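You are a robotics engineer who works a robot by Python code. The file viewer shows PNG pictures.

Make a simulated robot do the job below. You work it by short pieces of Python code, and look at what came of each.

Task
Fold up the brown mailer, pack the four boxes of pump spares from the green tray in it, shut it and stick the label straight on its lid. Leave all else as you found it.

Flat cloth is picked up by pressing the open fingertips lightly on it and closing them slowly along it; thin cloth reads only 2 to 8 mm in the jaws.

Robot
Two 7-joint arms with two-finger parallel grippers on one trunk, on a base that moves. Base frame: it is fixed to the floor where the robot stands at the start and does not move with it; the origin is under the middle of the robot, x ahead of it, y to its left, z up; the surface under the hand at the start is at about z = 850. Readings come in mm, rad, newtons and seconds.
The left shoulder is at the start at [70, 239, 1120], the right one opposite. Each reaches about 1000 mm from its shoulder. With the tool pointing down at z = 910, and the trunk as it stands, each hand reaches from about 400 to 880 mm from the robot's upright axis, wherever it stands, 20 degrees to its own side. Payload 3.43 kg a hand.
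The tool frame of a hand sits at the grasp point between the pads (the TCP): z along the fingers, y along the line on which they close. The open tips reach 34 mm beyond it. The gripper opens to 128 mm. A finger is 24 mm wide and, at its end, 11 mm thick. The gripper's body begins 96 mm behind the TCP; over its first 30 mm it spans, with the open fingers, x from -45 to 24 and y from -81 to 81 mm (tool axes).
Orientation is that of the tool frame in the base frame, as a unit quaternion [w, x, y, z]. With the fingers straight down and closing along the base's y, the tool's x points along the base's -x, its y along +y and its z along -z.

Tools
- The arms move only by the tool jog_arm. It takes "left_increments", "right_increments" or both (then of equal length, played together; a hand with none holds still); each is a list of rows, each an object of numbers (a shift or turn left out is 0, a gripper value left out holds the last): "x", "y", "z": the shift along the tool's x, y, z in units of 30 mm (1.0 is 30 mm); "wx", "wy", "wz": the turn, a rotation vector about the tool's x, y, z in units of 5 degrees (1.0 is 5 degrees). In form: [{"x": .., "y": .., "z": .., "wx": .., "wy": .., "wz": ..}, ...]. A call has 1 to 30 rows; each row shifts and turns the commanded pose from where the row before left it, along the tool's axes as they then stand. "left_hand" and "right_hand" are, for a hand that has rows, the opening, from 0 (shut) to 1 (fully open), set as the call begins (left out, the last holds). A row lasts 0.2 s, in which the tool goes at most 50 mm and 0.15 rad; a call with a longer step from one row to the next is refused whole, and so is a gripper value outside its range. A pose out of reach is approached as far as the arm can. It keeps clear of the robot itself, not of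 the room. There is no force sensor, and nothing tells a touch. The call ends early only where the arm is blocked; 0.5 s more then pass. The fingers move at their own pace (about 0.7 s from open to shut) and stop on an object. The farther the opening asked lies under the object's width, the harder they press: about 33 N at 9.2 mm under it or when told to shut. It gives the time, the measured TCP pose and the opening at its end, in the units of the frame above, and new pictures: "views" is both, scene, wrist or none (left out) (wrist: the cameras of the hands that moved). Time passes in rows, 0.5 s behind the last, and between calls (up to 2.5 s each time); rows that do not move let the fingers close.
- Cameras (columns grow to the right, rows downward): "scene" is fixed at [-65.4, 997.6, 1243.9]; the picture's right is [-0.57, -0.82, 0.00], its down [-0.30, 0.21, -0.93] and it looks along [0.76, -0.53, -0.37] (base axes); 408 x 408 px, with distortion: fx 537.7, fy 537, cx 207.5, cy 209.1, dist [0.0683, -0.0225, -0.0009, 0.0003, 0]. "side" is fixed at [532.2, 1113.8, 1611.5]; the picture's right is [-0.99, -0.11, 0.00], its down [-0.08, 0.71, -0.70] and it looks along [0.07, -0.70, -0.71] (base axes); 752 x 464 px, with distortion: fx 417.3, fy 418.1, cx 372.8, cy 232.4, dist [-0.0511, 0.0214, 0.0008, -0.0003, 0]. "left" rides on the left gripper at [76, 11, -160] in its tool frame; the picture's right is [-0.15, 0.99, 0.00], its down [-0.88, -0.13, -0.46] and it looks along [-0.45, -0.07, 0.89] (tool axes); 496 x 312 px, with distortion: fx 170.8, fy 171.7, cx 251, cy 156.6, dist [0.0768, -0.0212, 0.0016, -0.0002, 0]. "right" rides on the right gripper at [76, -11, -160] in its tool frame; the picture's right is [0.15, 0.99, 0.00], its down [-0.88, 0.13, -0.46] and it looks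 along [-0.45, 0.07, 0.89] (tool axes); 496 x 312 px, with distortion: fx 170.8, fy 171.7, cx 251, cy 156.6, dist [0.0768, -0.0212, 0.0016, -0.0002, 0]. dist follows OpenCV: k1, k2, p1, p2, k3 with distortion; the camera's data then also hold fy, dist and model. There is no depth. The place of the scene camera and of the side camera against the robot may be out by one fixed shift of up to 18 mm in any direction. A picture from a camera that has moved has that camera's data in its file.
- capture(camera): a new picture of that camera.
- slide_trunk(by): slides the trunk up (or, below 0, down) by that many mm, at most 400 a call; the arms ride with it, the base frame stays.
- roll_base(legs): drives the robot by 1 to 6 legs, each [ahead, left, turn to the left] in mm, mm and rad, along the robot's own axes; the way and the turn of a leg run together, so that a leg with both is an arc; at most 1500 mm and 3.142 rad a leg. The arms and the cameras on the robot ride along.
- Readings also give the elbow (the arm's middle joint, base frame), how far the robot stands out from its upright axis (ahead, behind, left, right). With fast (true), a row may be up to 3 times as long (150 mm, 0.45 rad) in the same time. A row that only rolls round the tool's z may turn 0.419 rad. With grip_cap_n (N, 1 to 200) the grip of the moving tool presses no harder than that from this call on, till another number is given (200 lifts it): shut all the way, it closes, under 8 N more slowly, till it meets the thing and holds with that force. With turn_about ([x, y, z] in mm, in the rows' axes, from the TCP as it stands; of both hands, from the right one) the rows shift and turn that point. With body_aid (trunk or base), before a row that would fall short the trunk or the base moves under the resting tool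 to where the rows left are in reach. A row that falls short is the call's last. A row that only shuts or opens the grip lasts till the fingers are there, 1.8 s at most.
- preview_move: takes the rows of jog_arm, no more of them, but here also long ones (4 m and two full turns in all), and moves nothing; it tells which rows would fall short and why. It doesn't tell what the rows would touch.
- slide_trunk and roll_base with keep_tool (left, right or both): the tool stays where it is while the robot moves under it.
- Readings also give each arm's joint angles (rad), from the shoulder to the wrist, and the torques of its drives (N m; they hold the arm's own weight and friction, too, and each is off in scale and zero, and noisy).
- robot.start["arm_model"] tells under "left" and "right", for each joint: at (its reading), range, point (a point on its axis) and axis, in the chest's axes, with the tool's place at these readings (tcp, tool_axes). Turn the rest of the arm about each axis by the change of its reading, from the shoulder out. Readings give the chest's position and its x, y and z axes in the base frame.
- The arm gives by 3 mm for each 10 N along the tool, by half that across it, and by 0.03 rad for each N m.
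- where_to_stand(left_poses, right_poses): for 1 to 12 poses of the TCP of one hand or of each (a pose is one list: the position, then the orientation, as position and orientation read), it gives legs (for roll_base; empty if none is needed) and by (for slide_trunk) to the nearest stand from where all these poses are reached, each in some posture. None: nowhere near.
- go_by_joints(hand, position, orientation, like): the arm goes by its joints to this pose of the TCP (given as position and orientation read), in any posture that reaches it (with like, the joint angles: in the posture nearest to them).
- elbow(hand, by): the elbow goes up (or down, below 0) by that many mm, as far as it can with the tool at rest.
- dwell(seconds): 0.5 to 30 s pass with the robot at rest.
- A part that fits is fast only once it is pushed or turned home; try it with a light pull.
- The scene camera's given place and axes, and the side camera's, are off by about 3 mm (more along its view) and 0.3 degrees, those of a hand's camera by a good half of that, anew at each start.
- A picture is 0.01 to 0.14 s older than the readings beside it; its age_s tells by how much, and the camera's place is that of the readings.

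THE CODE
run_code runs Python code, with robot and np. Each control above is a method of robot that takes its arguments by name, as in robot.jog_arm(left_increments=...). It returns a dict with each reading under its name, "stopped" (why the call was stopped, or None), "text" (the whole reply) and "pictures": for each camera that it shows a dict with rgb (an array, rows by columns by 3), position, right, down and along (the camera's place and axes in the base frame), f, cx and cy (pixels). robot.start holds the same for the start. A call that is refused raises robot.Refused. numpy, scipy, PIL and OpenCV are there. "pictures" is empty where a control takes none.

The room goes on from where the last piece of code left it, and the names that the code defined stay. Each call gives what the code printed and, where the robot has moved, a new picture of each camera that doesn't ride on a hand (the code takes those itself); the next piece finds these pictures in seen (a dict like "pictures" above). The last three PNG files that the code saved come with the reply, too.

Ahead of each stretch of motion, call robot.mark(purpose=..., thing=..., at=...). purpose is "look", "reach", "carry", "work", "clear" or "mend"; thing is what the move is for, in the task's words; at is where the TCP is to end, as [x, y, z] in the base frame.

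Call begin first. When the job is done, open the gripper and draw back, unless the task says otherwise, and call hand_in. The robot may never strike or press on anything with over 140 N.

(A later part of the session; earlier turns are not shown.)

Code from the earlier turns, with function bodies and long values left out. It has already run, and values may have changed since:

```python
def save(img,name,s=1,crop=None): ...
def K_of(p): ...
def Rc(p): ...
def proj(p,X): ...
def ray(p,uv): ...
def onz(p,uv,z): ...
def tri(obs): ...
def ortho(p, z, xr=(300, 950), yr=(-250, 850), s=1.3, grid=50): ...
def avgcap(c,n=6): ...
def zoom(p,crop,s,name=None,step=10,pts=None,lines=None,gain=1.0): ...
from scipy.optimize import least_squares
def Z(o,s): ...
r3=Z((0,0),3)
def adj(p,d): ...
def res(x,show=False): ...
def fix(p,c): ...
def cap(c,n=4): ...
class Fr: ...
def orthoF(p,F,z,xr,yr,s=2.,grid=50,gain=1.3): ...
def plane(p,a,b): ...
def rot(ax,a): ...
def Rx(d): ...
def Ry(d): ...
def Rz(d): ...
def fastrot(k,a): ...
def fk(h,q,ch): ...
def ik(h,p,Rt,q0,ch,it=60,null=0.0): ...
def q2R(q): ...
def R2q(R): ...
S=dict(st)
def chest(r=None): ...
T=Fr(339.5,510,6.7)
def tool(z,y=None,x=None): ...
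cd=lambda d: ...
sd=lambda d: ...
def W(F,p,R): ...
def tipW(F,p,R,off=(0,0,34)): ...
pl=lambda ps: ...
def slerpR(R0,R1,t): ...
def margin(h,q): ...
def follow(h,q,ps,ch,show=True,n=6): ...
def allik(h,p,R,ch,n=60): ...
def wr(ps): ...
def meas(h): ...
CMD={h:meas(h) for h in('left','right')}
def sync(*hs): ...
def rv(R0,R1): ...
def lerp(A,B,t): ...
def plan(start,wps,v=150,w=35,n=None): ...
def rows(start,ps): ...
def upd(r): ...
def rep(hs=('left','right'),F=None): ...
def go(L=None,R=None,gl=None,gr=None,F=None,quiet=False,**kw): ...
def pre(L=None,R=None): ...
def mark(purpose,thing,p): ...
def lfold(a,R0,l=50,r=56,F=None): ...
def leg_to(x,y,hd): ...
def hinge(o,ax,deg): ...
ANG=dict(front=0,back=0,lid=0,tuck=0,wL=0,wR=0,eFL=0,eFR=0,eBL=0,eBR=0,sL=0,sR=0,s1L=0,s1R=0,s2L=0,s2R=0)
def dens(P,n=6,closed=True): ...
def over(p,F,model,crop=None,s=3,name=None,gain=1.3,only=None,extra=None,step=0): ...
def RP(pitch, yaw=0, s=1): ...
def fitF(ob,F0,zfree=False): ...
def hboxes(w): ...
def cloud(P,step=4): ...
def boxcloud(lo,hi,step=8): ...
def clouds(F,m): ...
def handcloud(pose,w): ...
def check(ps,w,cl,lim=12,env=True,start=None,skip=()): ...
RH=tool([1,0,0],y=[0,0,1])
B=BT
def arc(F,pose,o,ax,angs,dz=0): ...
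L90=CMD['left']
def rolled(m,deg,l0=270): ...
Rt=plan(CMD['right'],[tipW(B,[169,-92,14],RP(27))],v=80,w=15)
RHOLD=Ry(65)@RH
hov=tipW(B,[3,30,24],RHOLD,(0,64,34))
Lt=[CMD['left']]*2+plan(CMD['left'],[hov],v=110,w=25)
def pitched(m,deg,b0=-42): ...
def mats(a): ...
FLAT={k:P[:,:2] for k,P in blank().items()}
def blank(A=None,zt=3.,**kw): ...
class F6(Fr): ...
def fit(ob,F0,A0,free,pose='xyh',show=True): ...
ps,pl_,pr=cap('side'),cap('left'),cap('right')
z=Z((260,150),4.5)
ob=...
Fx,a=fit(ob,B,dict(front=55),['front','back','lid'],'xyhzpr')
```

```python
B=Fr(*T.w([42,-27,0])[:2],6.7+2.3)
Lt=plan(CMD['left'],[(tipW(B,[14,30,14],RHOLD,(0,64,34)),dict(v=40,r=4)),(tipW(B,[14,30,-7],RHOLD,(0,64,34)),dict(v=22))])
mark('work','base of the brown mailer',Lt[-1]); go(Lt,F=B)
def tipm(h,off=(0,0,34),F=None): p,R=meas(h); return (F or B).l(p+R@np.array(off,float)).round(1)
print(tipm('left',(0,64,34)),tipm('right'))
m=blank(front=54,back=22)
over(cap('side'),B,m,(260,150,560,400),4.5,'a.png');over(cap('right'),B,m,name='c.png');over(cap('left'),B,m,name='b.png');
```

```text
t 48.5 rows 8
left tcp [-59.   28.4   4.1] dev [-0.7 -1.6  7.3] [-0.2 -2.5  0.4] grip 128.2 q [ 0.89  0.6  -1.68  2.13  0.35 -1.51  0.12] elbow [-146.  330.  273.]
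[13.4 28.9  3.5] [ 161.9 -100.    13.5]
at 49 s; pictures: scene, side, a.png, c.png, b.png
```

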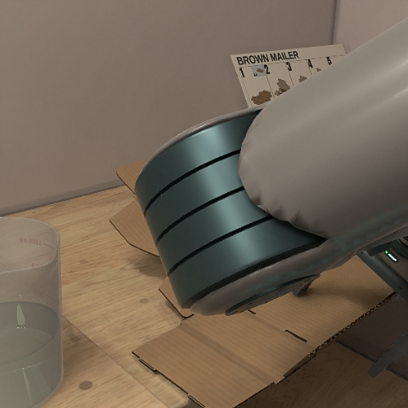

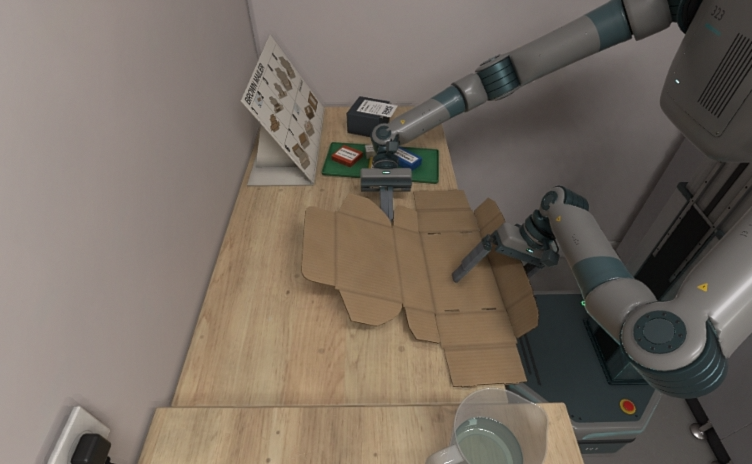

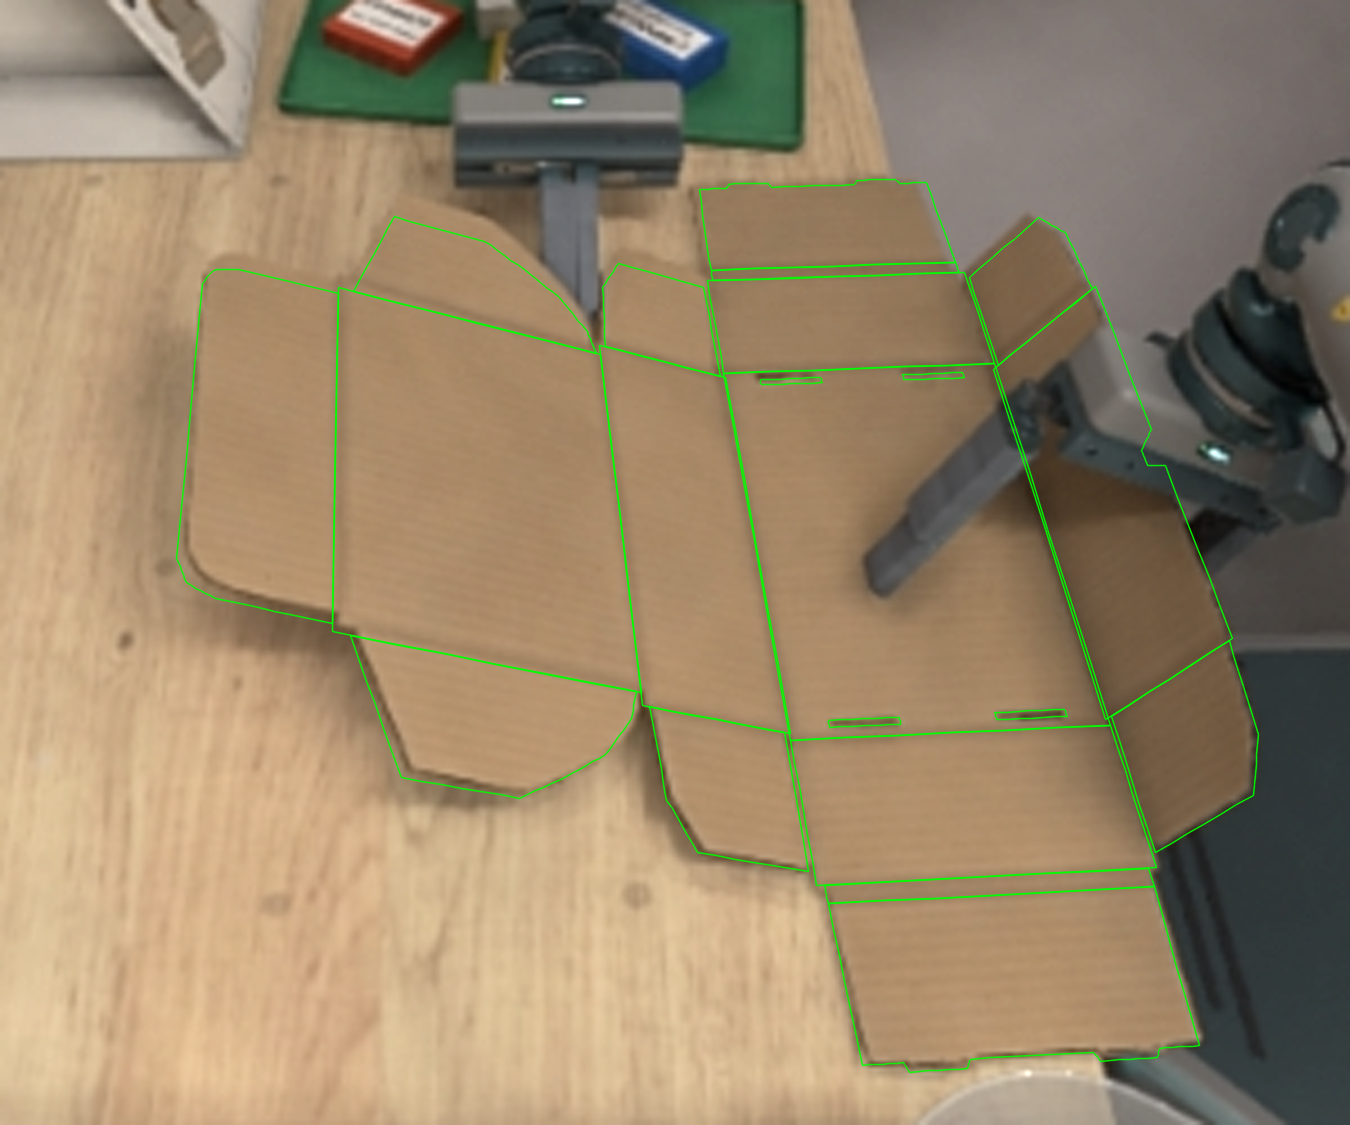

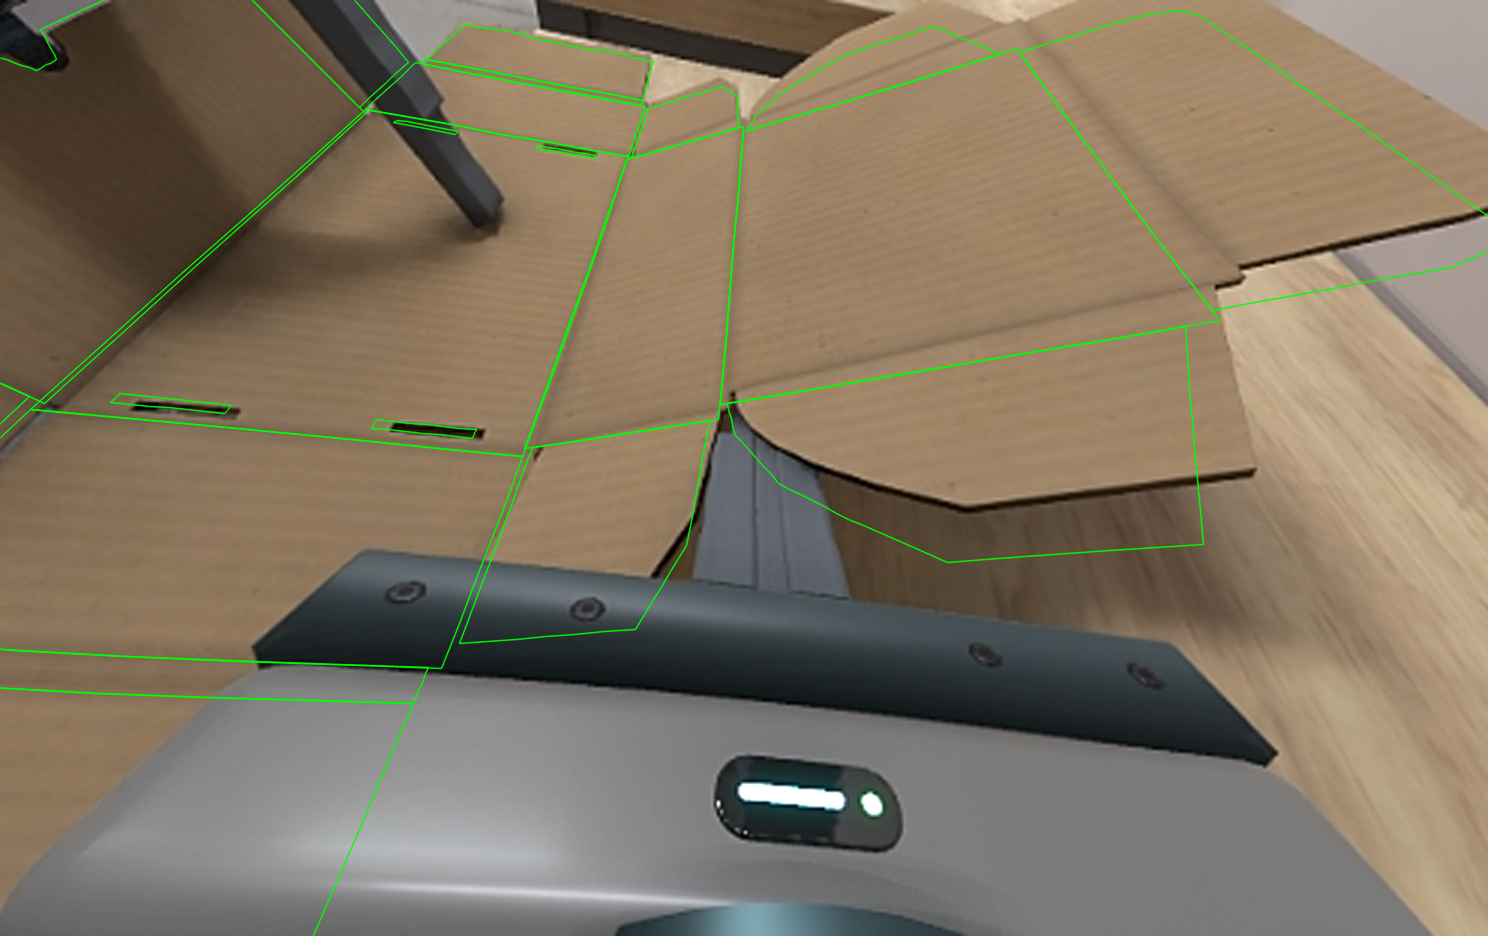

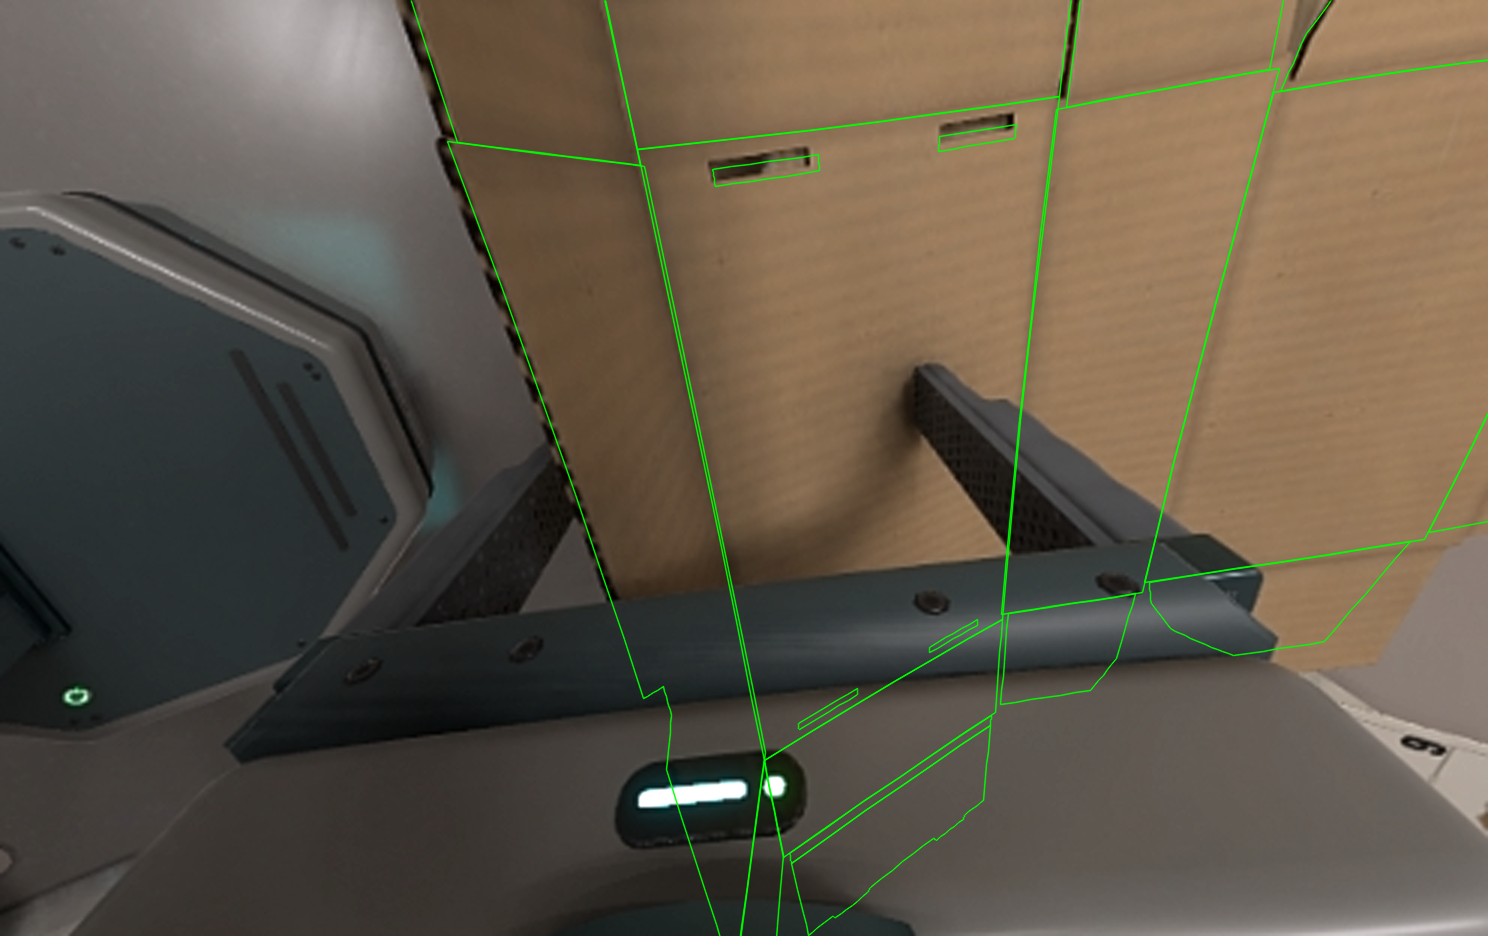

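```python
B=Fr(*T.w([42.5,-27.5,0])[:2],6.7+2.9)
def backpush(al,r,pitch,yaw,F=None,l=-98,rho=15):
    c=np.array([76.5+r*cd(al)+rho*sd(al),l,1.5+r*sd(al)-rho*cd(al)])
    if al<90: c[2]-=15*np.tan(np.radians(pitch))*min(1,(90-al)/30)
    return tipW(F or B,c,RP(pitch,yaw))
I_=lambda x,xs,ys:float(np.interp(x,xs,ys))
def bp(al): return backpush(al,I_(al,[22,45,70,90,180],[85,76,64,59,59]),I_(al,[22,50,80,120,170],[27,19,15,17,24]),I_(al,[22,60,90,140,170],[-2,-6,-10,-8,-3]))
up=[bp(a_) for a_ in range(30,119,8)]
dn=[backpush(a_,61,I_(a_,[40,80,120],[20,15,17]),I_(a_,[40,90,140],[-5,-10,-8])) for a_ in range(110,41,-8)]
Rt=plan(CMD['right'],up,v=50,w=20); Rb=plan(Rt[-1],dn,v=60,w=25)
print(len(Rt),len(Rb))
for al in(46,70,94,118): print(al,end=' '); check([bp(al)],0,clouds(B,blank(front=54,back=al)),lim=8)
check([meas('left')],128,clouds(B,blank(front=54,back=122)),lim=25)
if pre(R=Rt+Rb):
    mark('work','back wall of the brown mailer',Rt[-1]); go(R=Rt,F=B); print(tipm('left',(0,64,34)),S['right_joint torques'])
    m=blank(front=54,back=118)
    over(cap('side'),B,m,(260,100,560,400),4,'a.png');over(cap('right'),B,m,name='c.png');over(cap('left'),B,m,name='b.png');
```

```text
13 8
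46 close: {'tip-/back': (-1.7, 0), 'tip+/lid': (7.5, 0), 'tip-/lid': (0.7, 0), 'tip+/wR': (1.8, 0), 'fin+/wR': (0.9, 0), 'tip-/wR': (-0.1, 0), 'fin-/wR': (0.5, 0), 'tip-/eBR': (0.2, 0), 'fin-/eBR': (-6.4, 0)}
70 close: {'tip-/back': (-1.1, 0), 'tip-/lid': (4.3, 0), 'tip+/wR': (8.0, 0), 'tip-/wR': (6.0, 0), 'fin-/wR': (6.8, 0), 'fin+/eBR': (4.6, 0), 'tip-/eBR': (-2.4, 0), 'fin-/eBR': (-8.3, 0)}
94 close: {'tip-/back': (1.7, 0), 'tip-/lid': (4.5, 0), 'tip-/wR': (3.3, 0), 'fin-/wR': (3.3, 0), 'fin+/eBR': (4.5, 0), 'tip-/eBR': (-0.6, 0), 'fin-/eBR': (-8.4, 0)}
118 close: {'tip-/back': (1.1, 0), 'fin-/wR': (5.2, 0), 'tip-/eBR': (1.1, 0), 'fin-/eBR': (-2.7, 0)}
close: {'tip+/table': (5.0, 0), 'tip+/base': (1.4, 0), 'rail/front': (15.3, 0), 'fin+/lid': (24.0, 0), 'rail/lid': (21.5, 0), 'hous/lid': (14.9, 0), 'hous/tuck': (14.5, 0)}
preview: every row is in reach
t 51.6 rows 13
right tcp [  59.2 -131.5   74.9] dev [ 2.2 -1.3  4.4] [ 0.2 -0.6 -0.3] grip 0.0 q [ 0.69  0.58 -1.11  1.4  -0.9   0.72 -1.55] elbow [-182. -573.  231.]
[11.  29.5  4.2] [12.22, 5.23, 1.02, 7.74, 0.44, 1.98, 0.22]
at 52 s; pictures: scene, side, a.png, c.png, b.png
```

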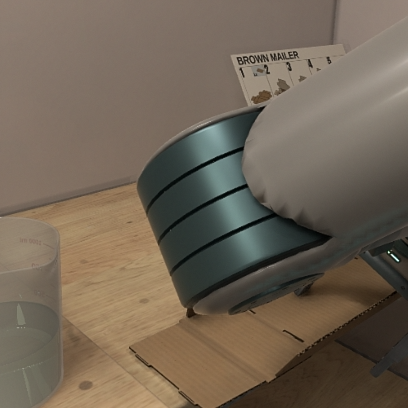

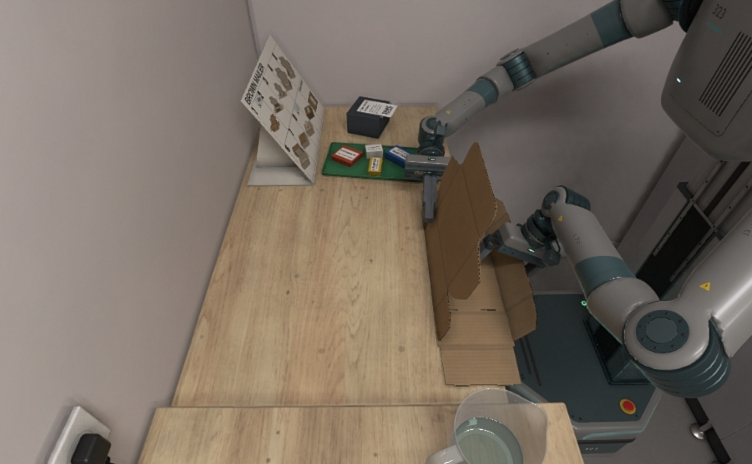

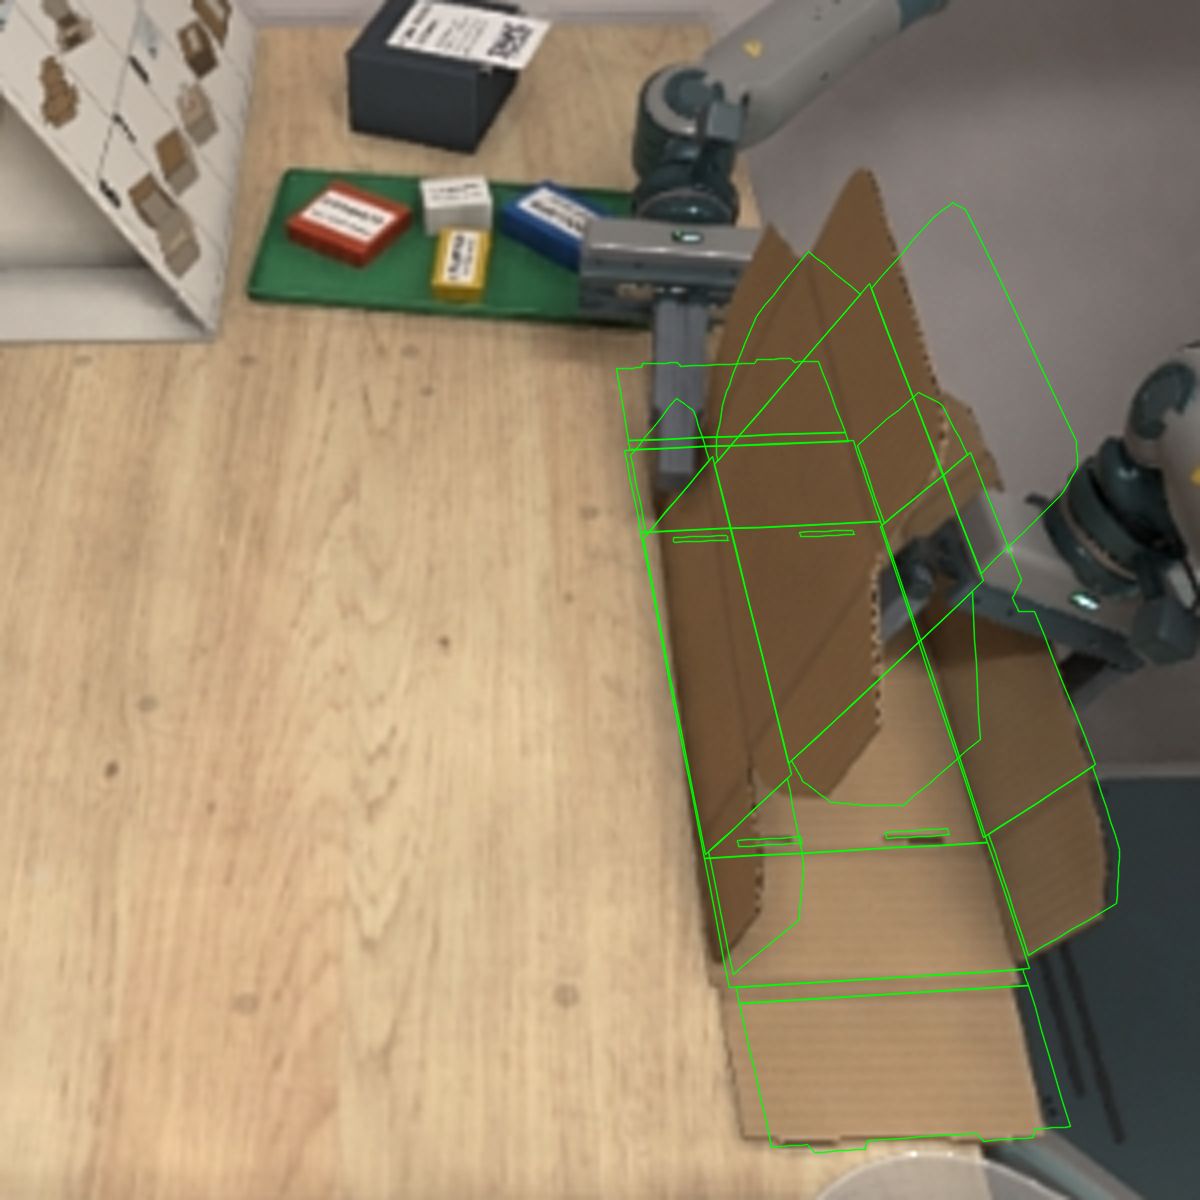

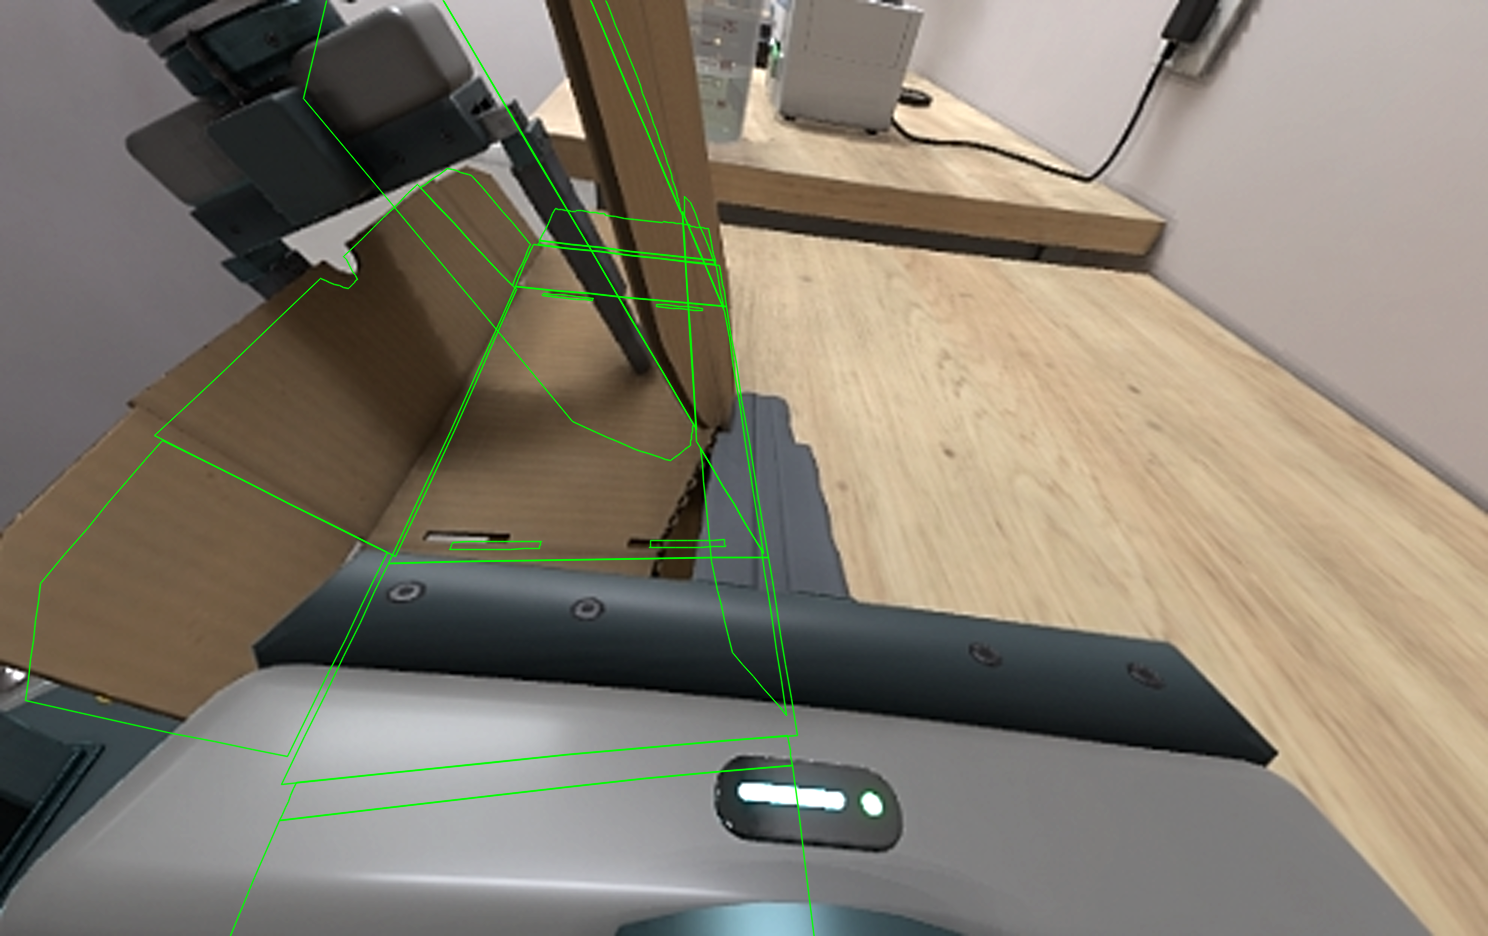

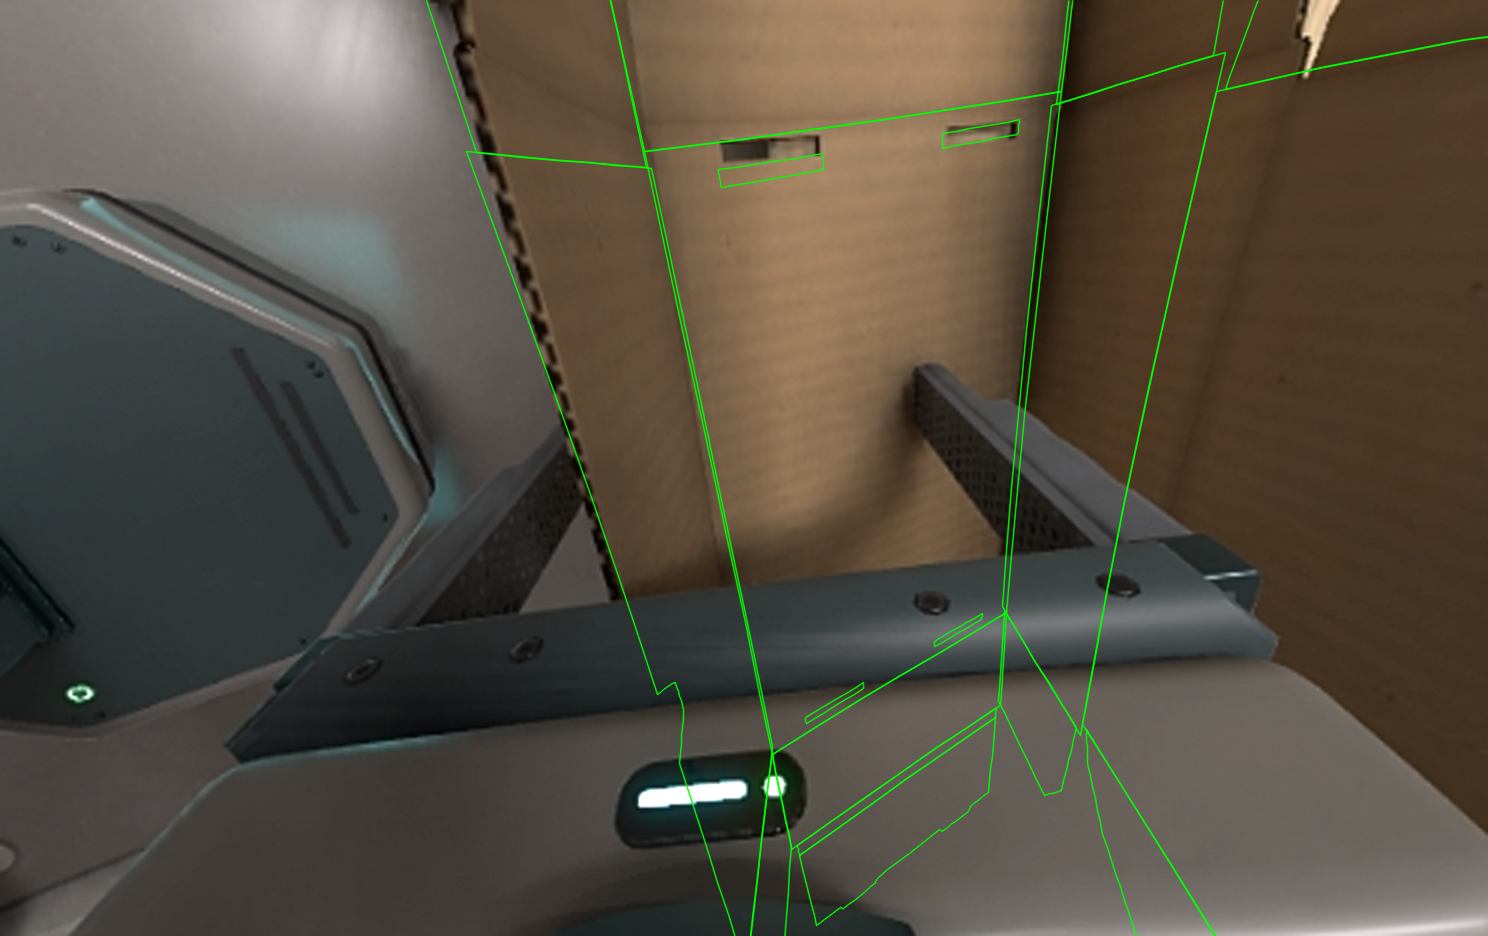

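```python
ps,pl_,pr,pc=cap('side'),cap('left'),cap('right'),cap('scene')
zoom(ps,(400,130,560,400),5,'a.png',step=0,gain=1.5)
zoom(pr,(0,0,330,260),4.5,'b.png',step=0,gain=1.6)
zoom(pc,(110,240,408,408),4.5,'c.png',step=0,gain=1.4);
```

```text
at 52 s; pictures: a.png, b.png, c.png
```

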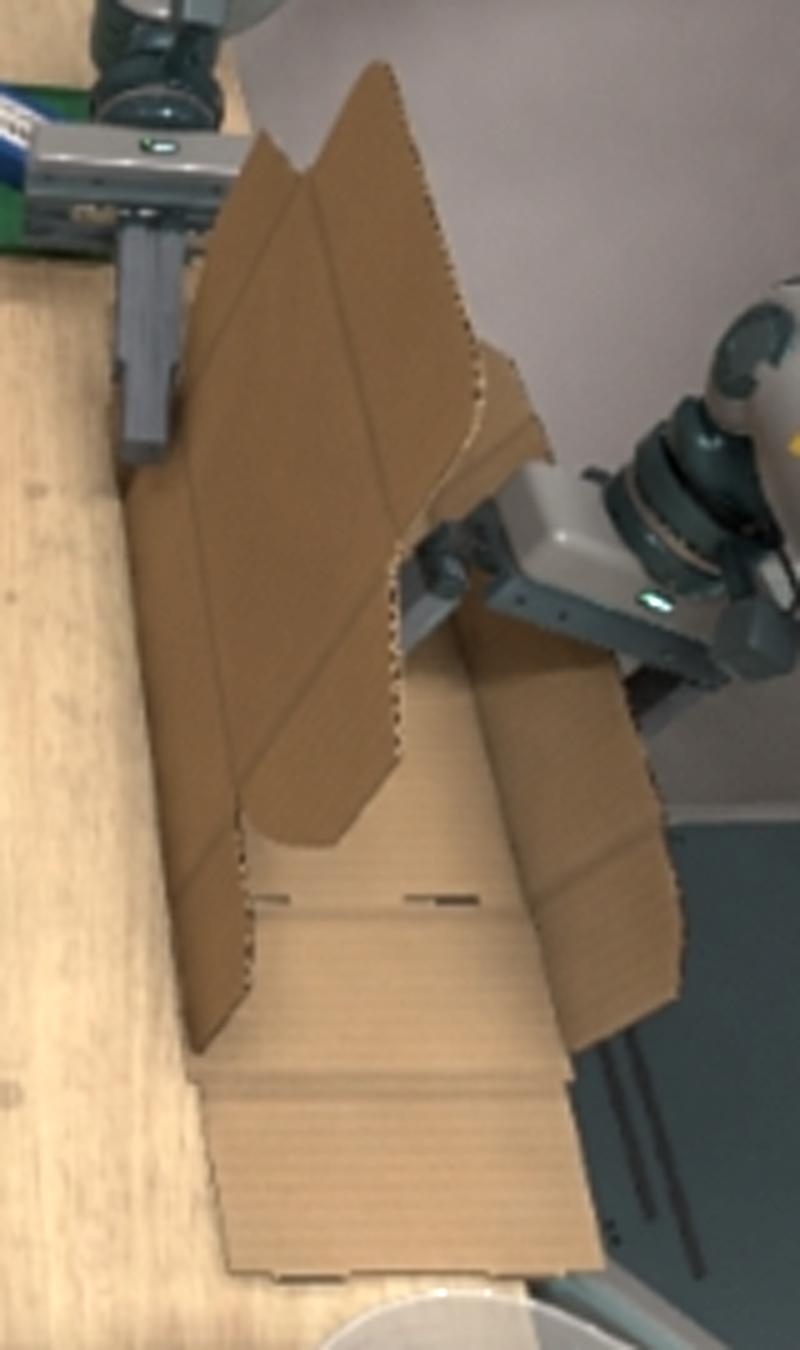

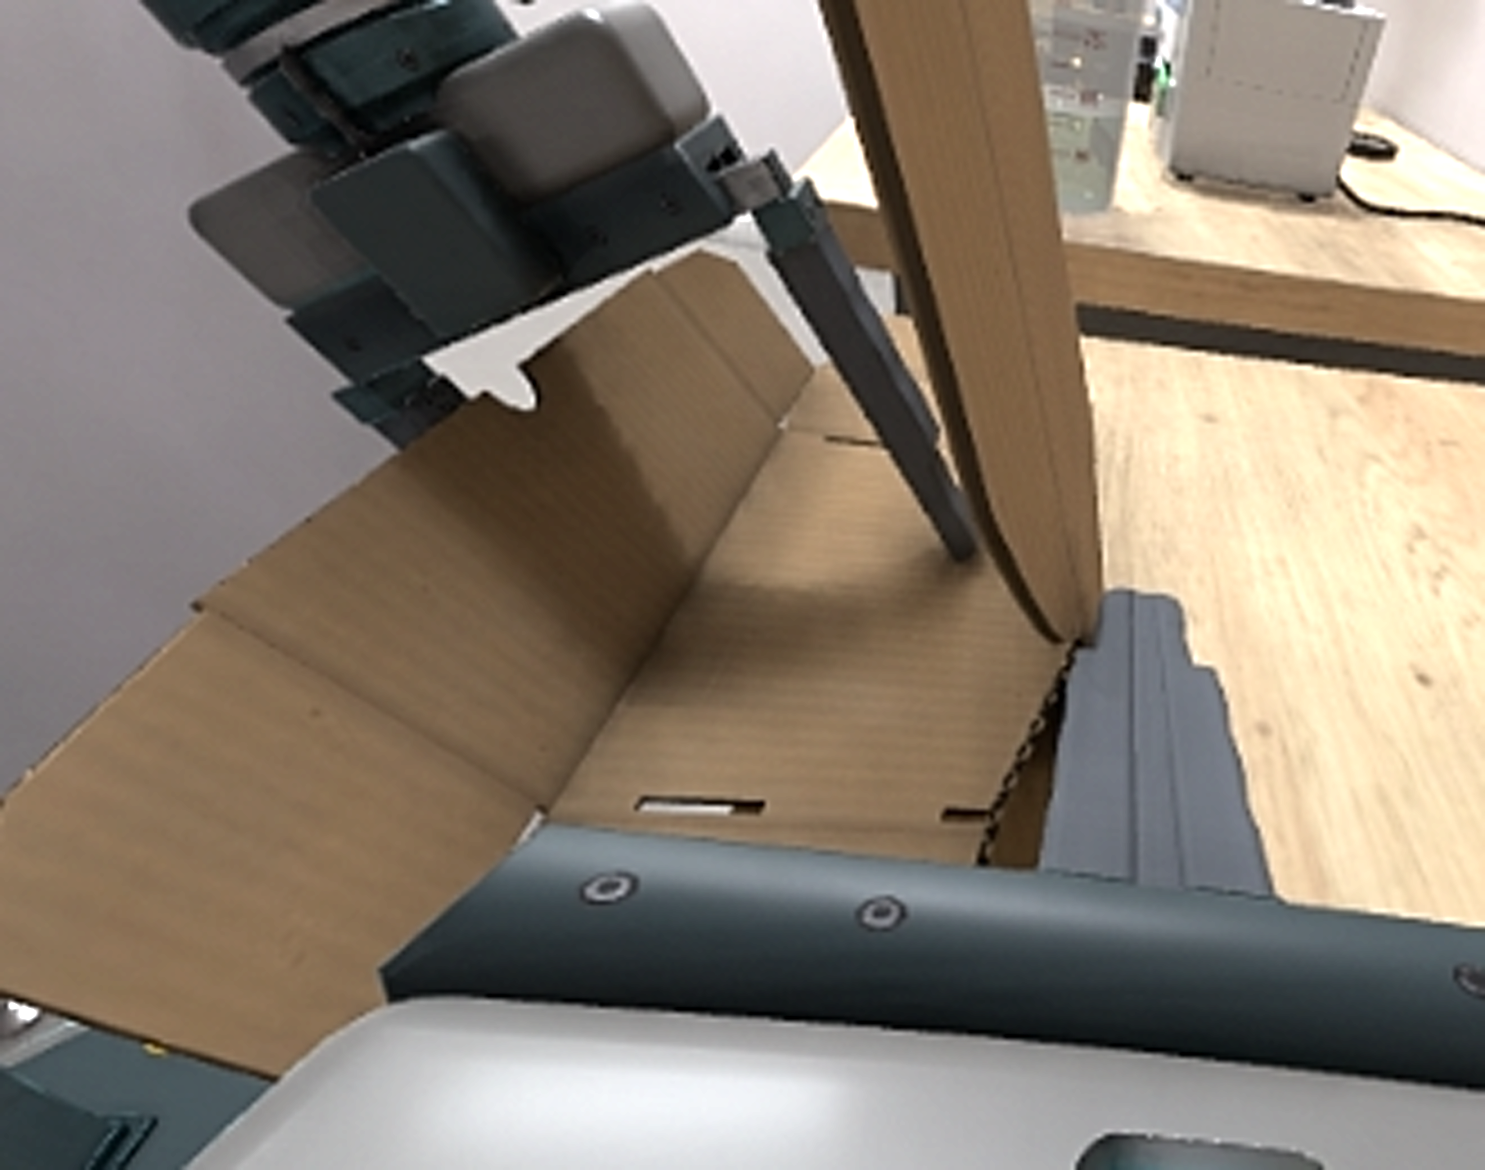

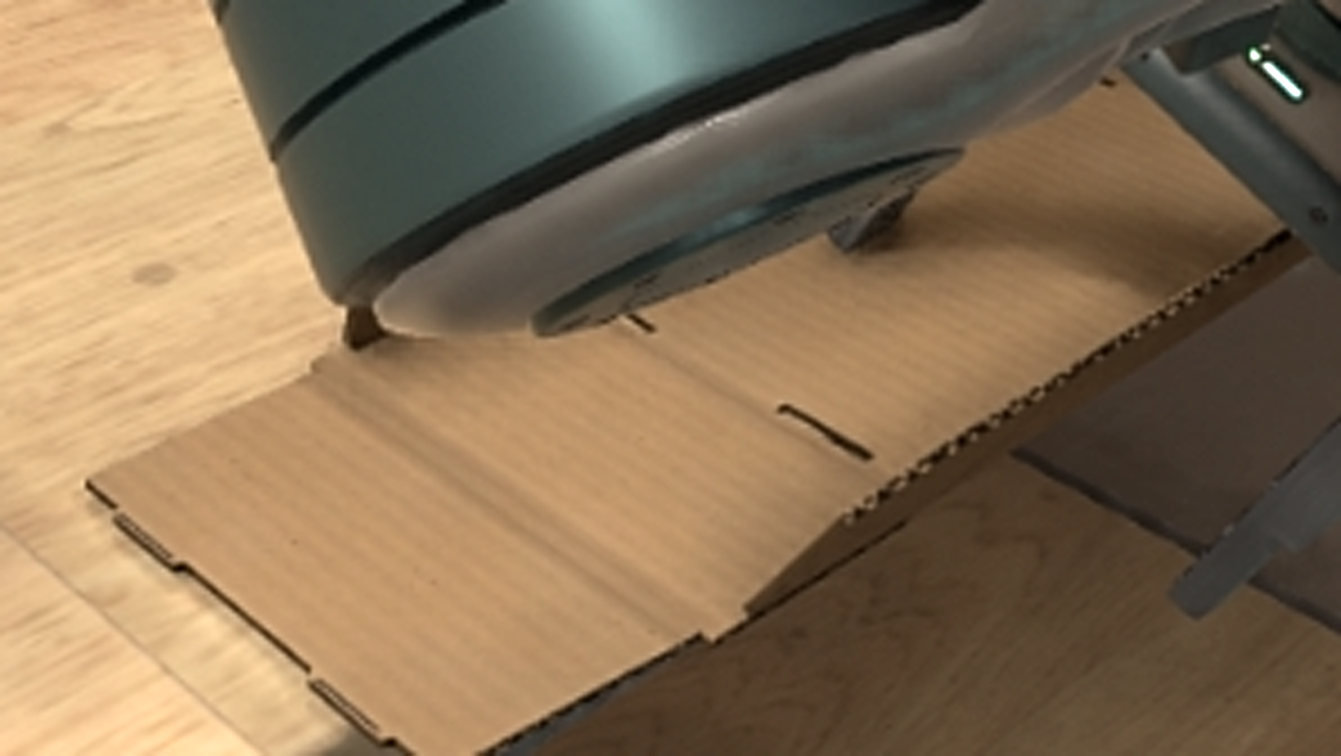

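```python
z=Z((400,130),5); zr=Z((0,0),4.5); zc=Z((110,240),4.5)
ob=[(ps,z(231,1272),'base',(71,278)),(ps,z(606,1272),'base',(-71,278)),(ps,z(442,900),'base',(-40,113)),(ps,z(203,1052),'back',(80,189)),(ps,z(248,992),'back',(135,189)),(ps,z(398,760),'lid',(271,177)),(ps,z(333,845),'lid',(218,177)),(ps,z(262,131),'lid',(271,-177)),(ps,z(680,995),'front',(-135,189)),(ps,z(668,822),'front',(-151,116.5)),
(pr,zr(545,813),'base',(-77,-118)),(pr,zr(784,426),'base',(-77,118)),(pr,zr(700,806),'base',(-40,-113)),(pr,zr(197,604),'front',(-152,-116.5)),(pr,zr(650,270),'front',(-152,116.5)),(pr,zr(1082,641),'back',(153,-113)),(pr,zr(990,850),'eBR',(148,-160)),
(pc,zc(88,483),'base',(71,278)),(pc,zc(708,637),'base',(-76.5,195))]
Fx,a=fit(ob,B,dict(front=54,back=105,eBR=10),['front','back','lid','eBR'],'xyh')
B=Fr(*Fx.o[:2],Fx.deg)
dn=[backpush(a_,61,I_(a_,[40,80,120],[20,15,17]),I_(a_,[40,90,140],[-8,-10,-8]),rho=17) for a_ in range(98,35,-10)]
Rb=plan(CMD['right'],dn,v=55,w=25)
mark('work','back wall of the brown mailer',Rb[-1]); go(R=Rb,F=B); print(S['right_joint torques'])
m=blank(front=54,back=45)
over(cap('side'),B,m,(260,100,560,400),4,'a.png');over(cap('right'),B,m,name='c.png');
```

```text
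F6(T [ 37.6 -25.9   0. ], yaw -0.77, pitch 0.00, roll 0.00) {'front': 56.6, 'back': 104.0, 'lid': 1.6, 'eBR': 23.2} res [ 1.3  0.8  0.6  2.4  0.8  1.8  1.1  1.1  0.5  1.   1.6  0.9  0.6  2.3
  1.1  2.7 11.5  0.9  2.1]
t 53.8 rows 9
right tcp [ 127.4 -127.9   32.5] dev [-3.2  1.7  0.7] [ 0.3  0.1 -0. ] grip 0.0 q [ 0.74  0.45 -1.09  1.11 -0.9   0.8  -1.63] elbow [-154. -525.  226.]
[17.86, 5.44, 5.6, 5.1, 0.81, -0.08, 0.03]
at 54 s; pictures: scene, side, a.png, c.png
```

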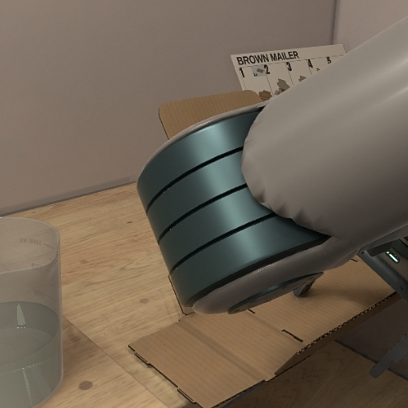

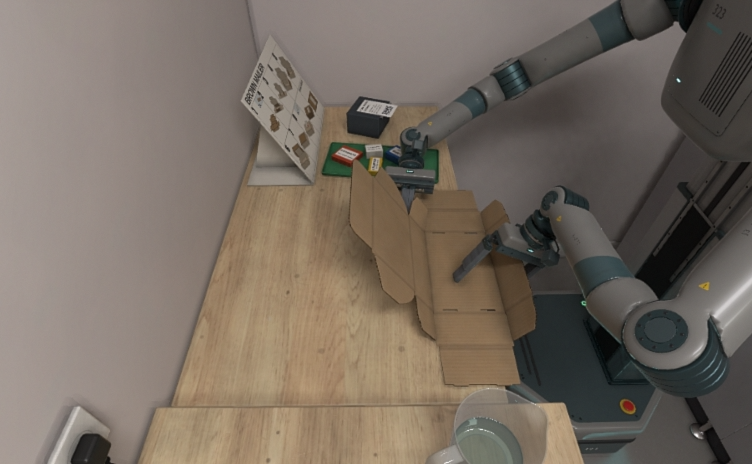

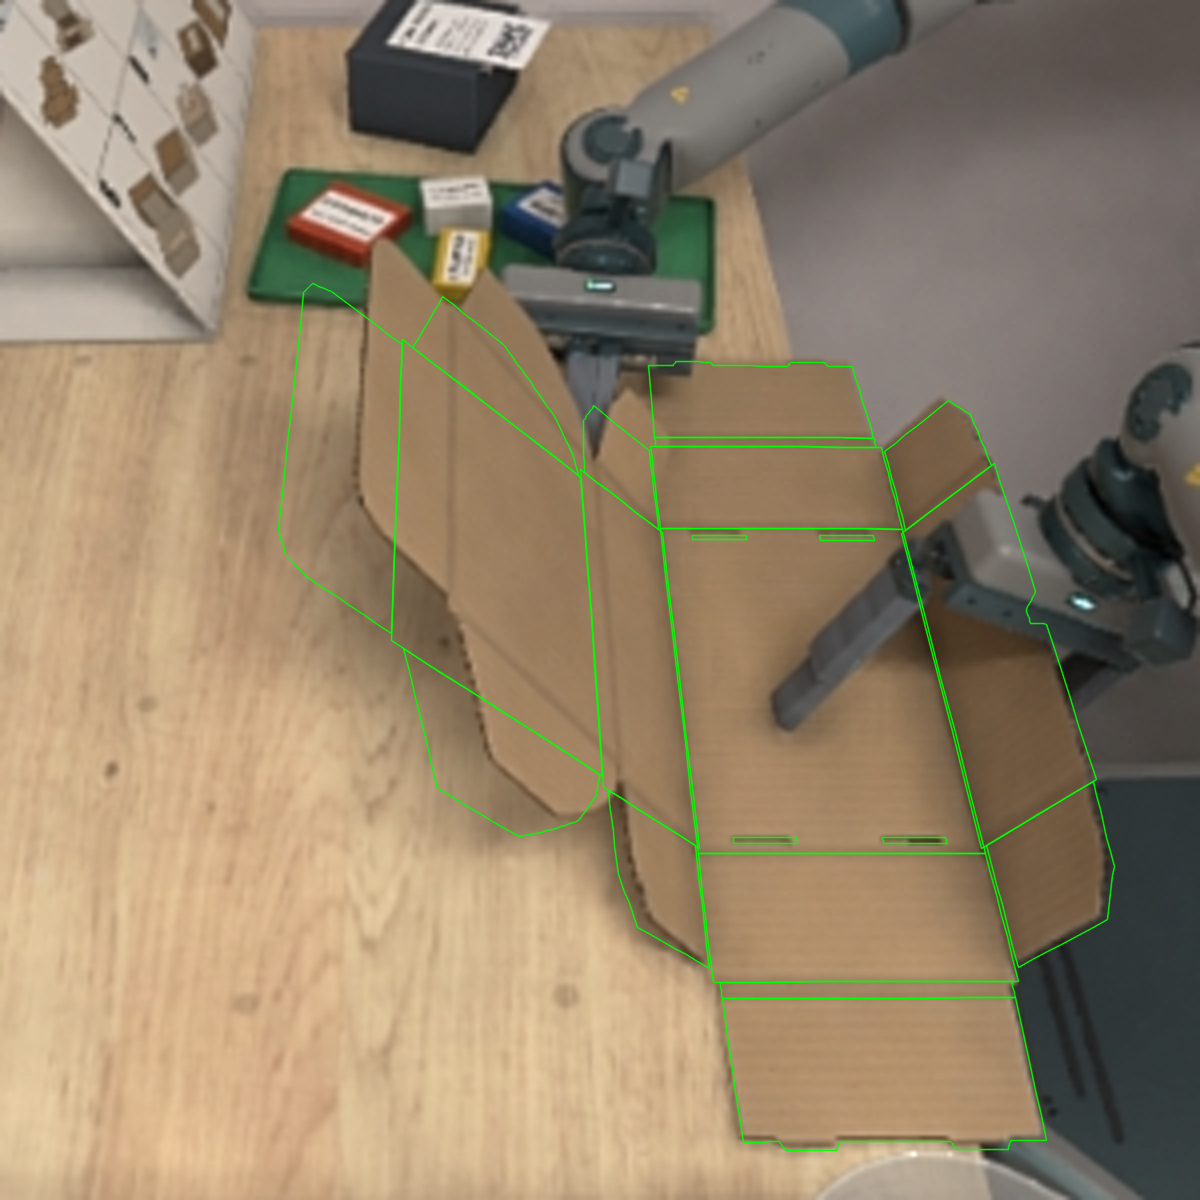

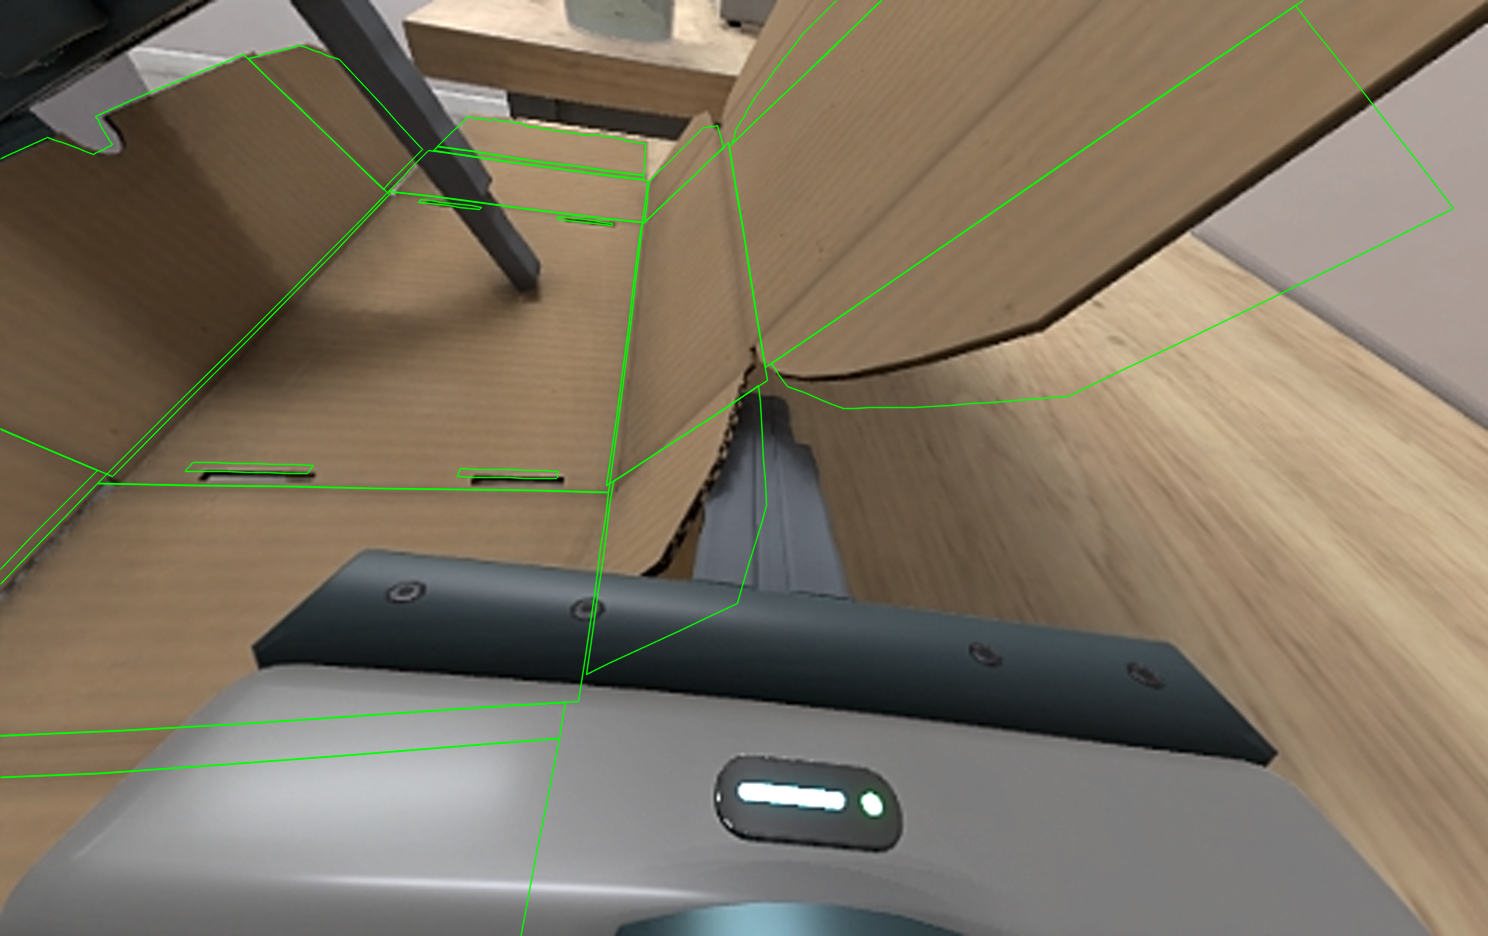

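```python
ps,pl_,pr=cap('side'),cap('left'),cap('right'); z=Z((260,100),4)
ob=[(ps,z(741,1138),'base',(71,278)),(ps,z(1042,1138),'base',(-71,278)),(ps,z(493,757),'lid',(271,177)),(ps,z(560,817),'lid',(218,177)),(ps,z(487,270),'wR',(271,-177)),(ps,z(648,910),'back',(135,189)),(ps,z(629,388),'eBR',(135,-189)),(ps,z(1102,917),'front',(-135,189)),(ps,z(948,401),'front',(-135,-189)),
(pr,r3(517,481),'base',(40,-113)),(pr,r3(258,476),'base',(-40,-113)),(pr,r3(392,191),'base',(-77,118)),(pr,r3(755,350),'back',(152,-115)),(pr,r3(1042,326),'wR',(218,-177)),(pr,r3(710,113),'back',(135,189)),(pr,r3(250,55),'front',(-152,116.5))]
Fx,a=fit(ob,B,dict(front=54,back=55,eBR=10),['front','back','lid','eBR','wR'],'xyh')
B=Fr(*Fx.o[:2],Fx.deg); A=a
check([meas('right')],0,clouds(B,blank(a)),lim=15)
over(ps,B,blank(a),(330,140,560,400),5,'a.png');over(pr,B,blank(a),name='c.png');over(pl_,B,blank(a),name='b.png');
```

```text
F6(T [ 40.5 -27.    0. ], yaw -0.65, pitch 0.00, roll 0.00) {'front': 54.3, 'back': 54.0, 'lid': 2.7, 'eBR': 17.4, 'wR': -1.3} res [1.  0.4 0.4 0.9 1.7 2.3 0.4 0.2 1.5 0.9 0.9 1.1 4.3 0.2 4.6 0.7]
close: {'tip+/table': (9.7, 0), 'tip-/table': (9.9, 0), 'tip-/back': (8.2, 0), 'fin-/back': (8.0, 0), 'tip-/eBR': (8.3, 0), 'fin-/eBR': (2.7, 0)}
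at 54 s; pictures: a.png, c.png, b.png
```

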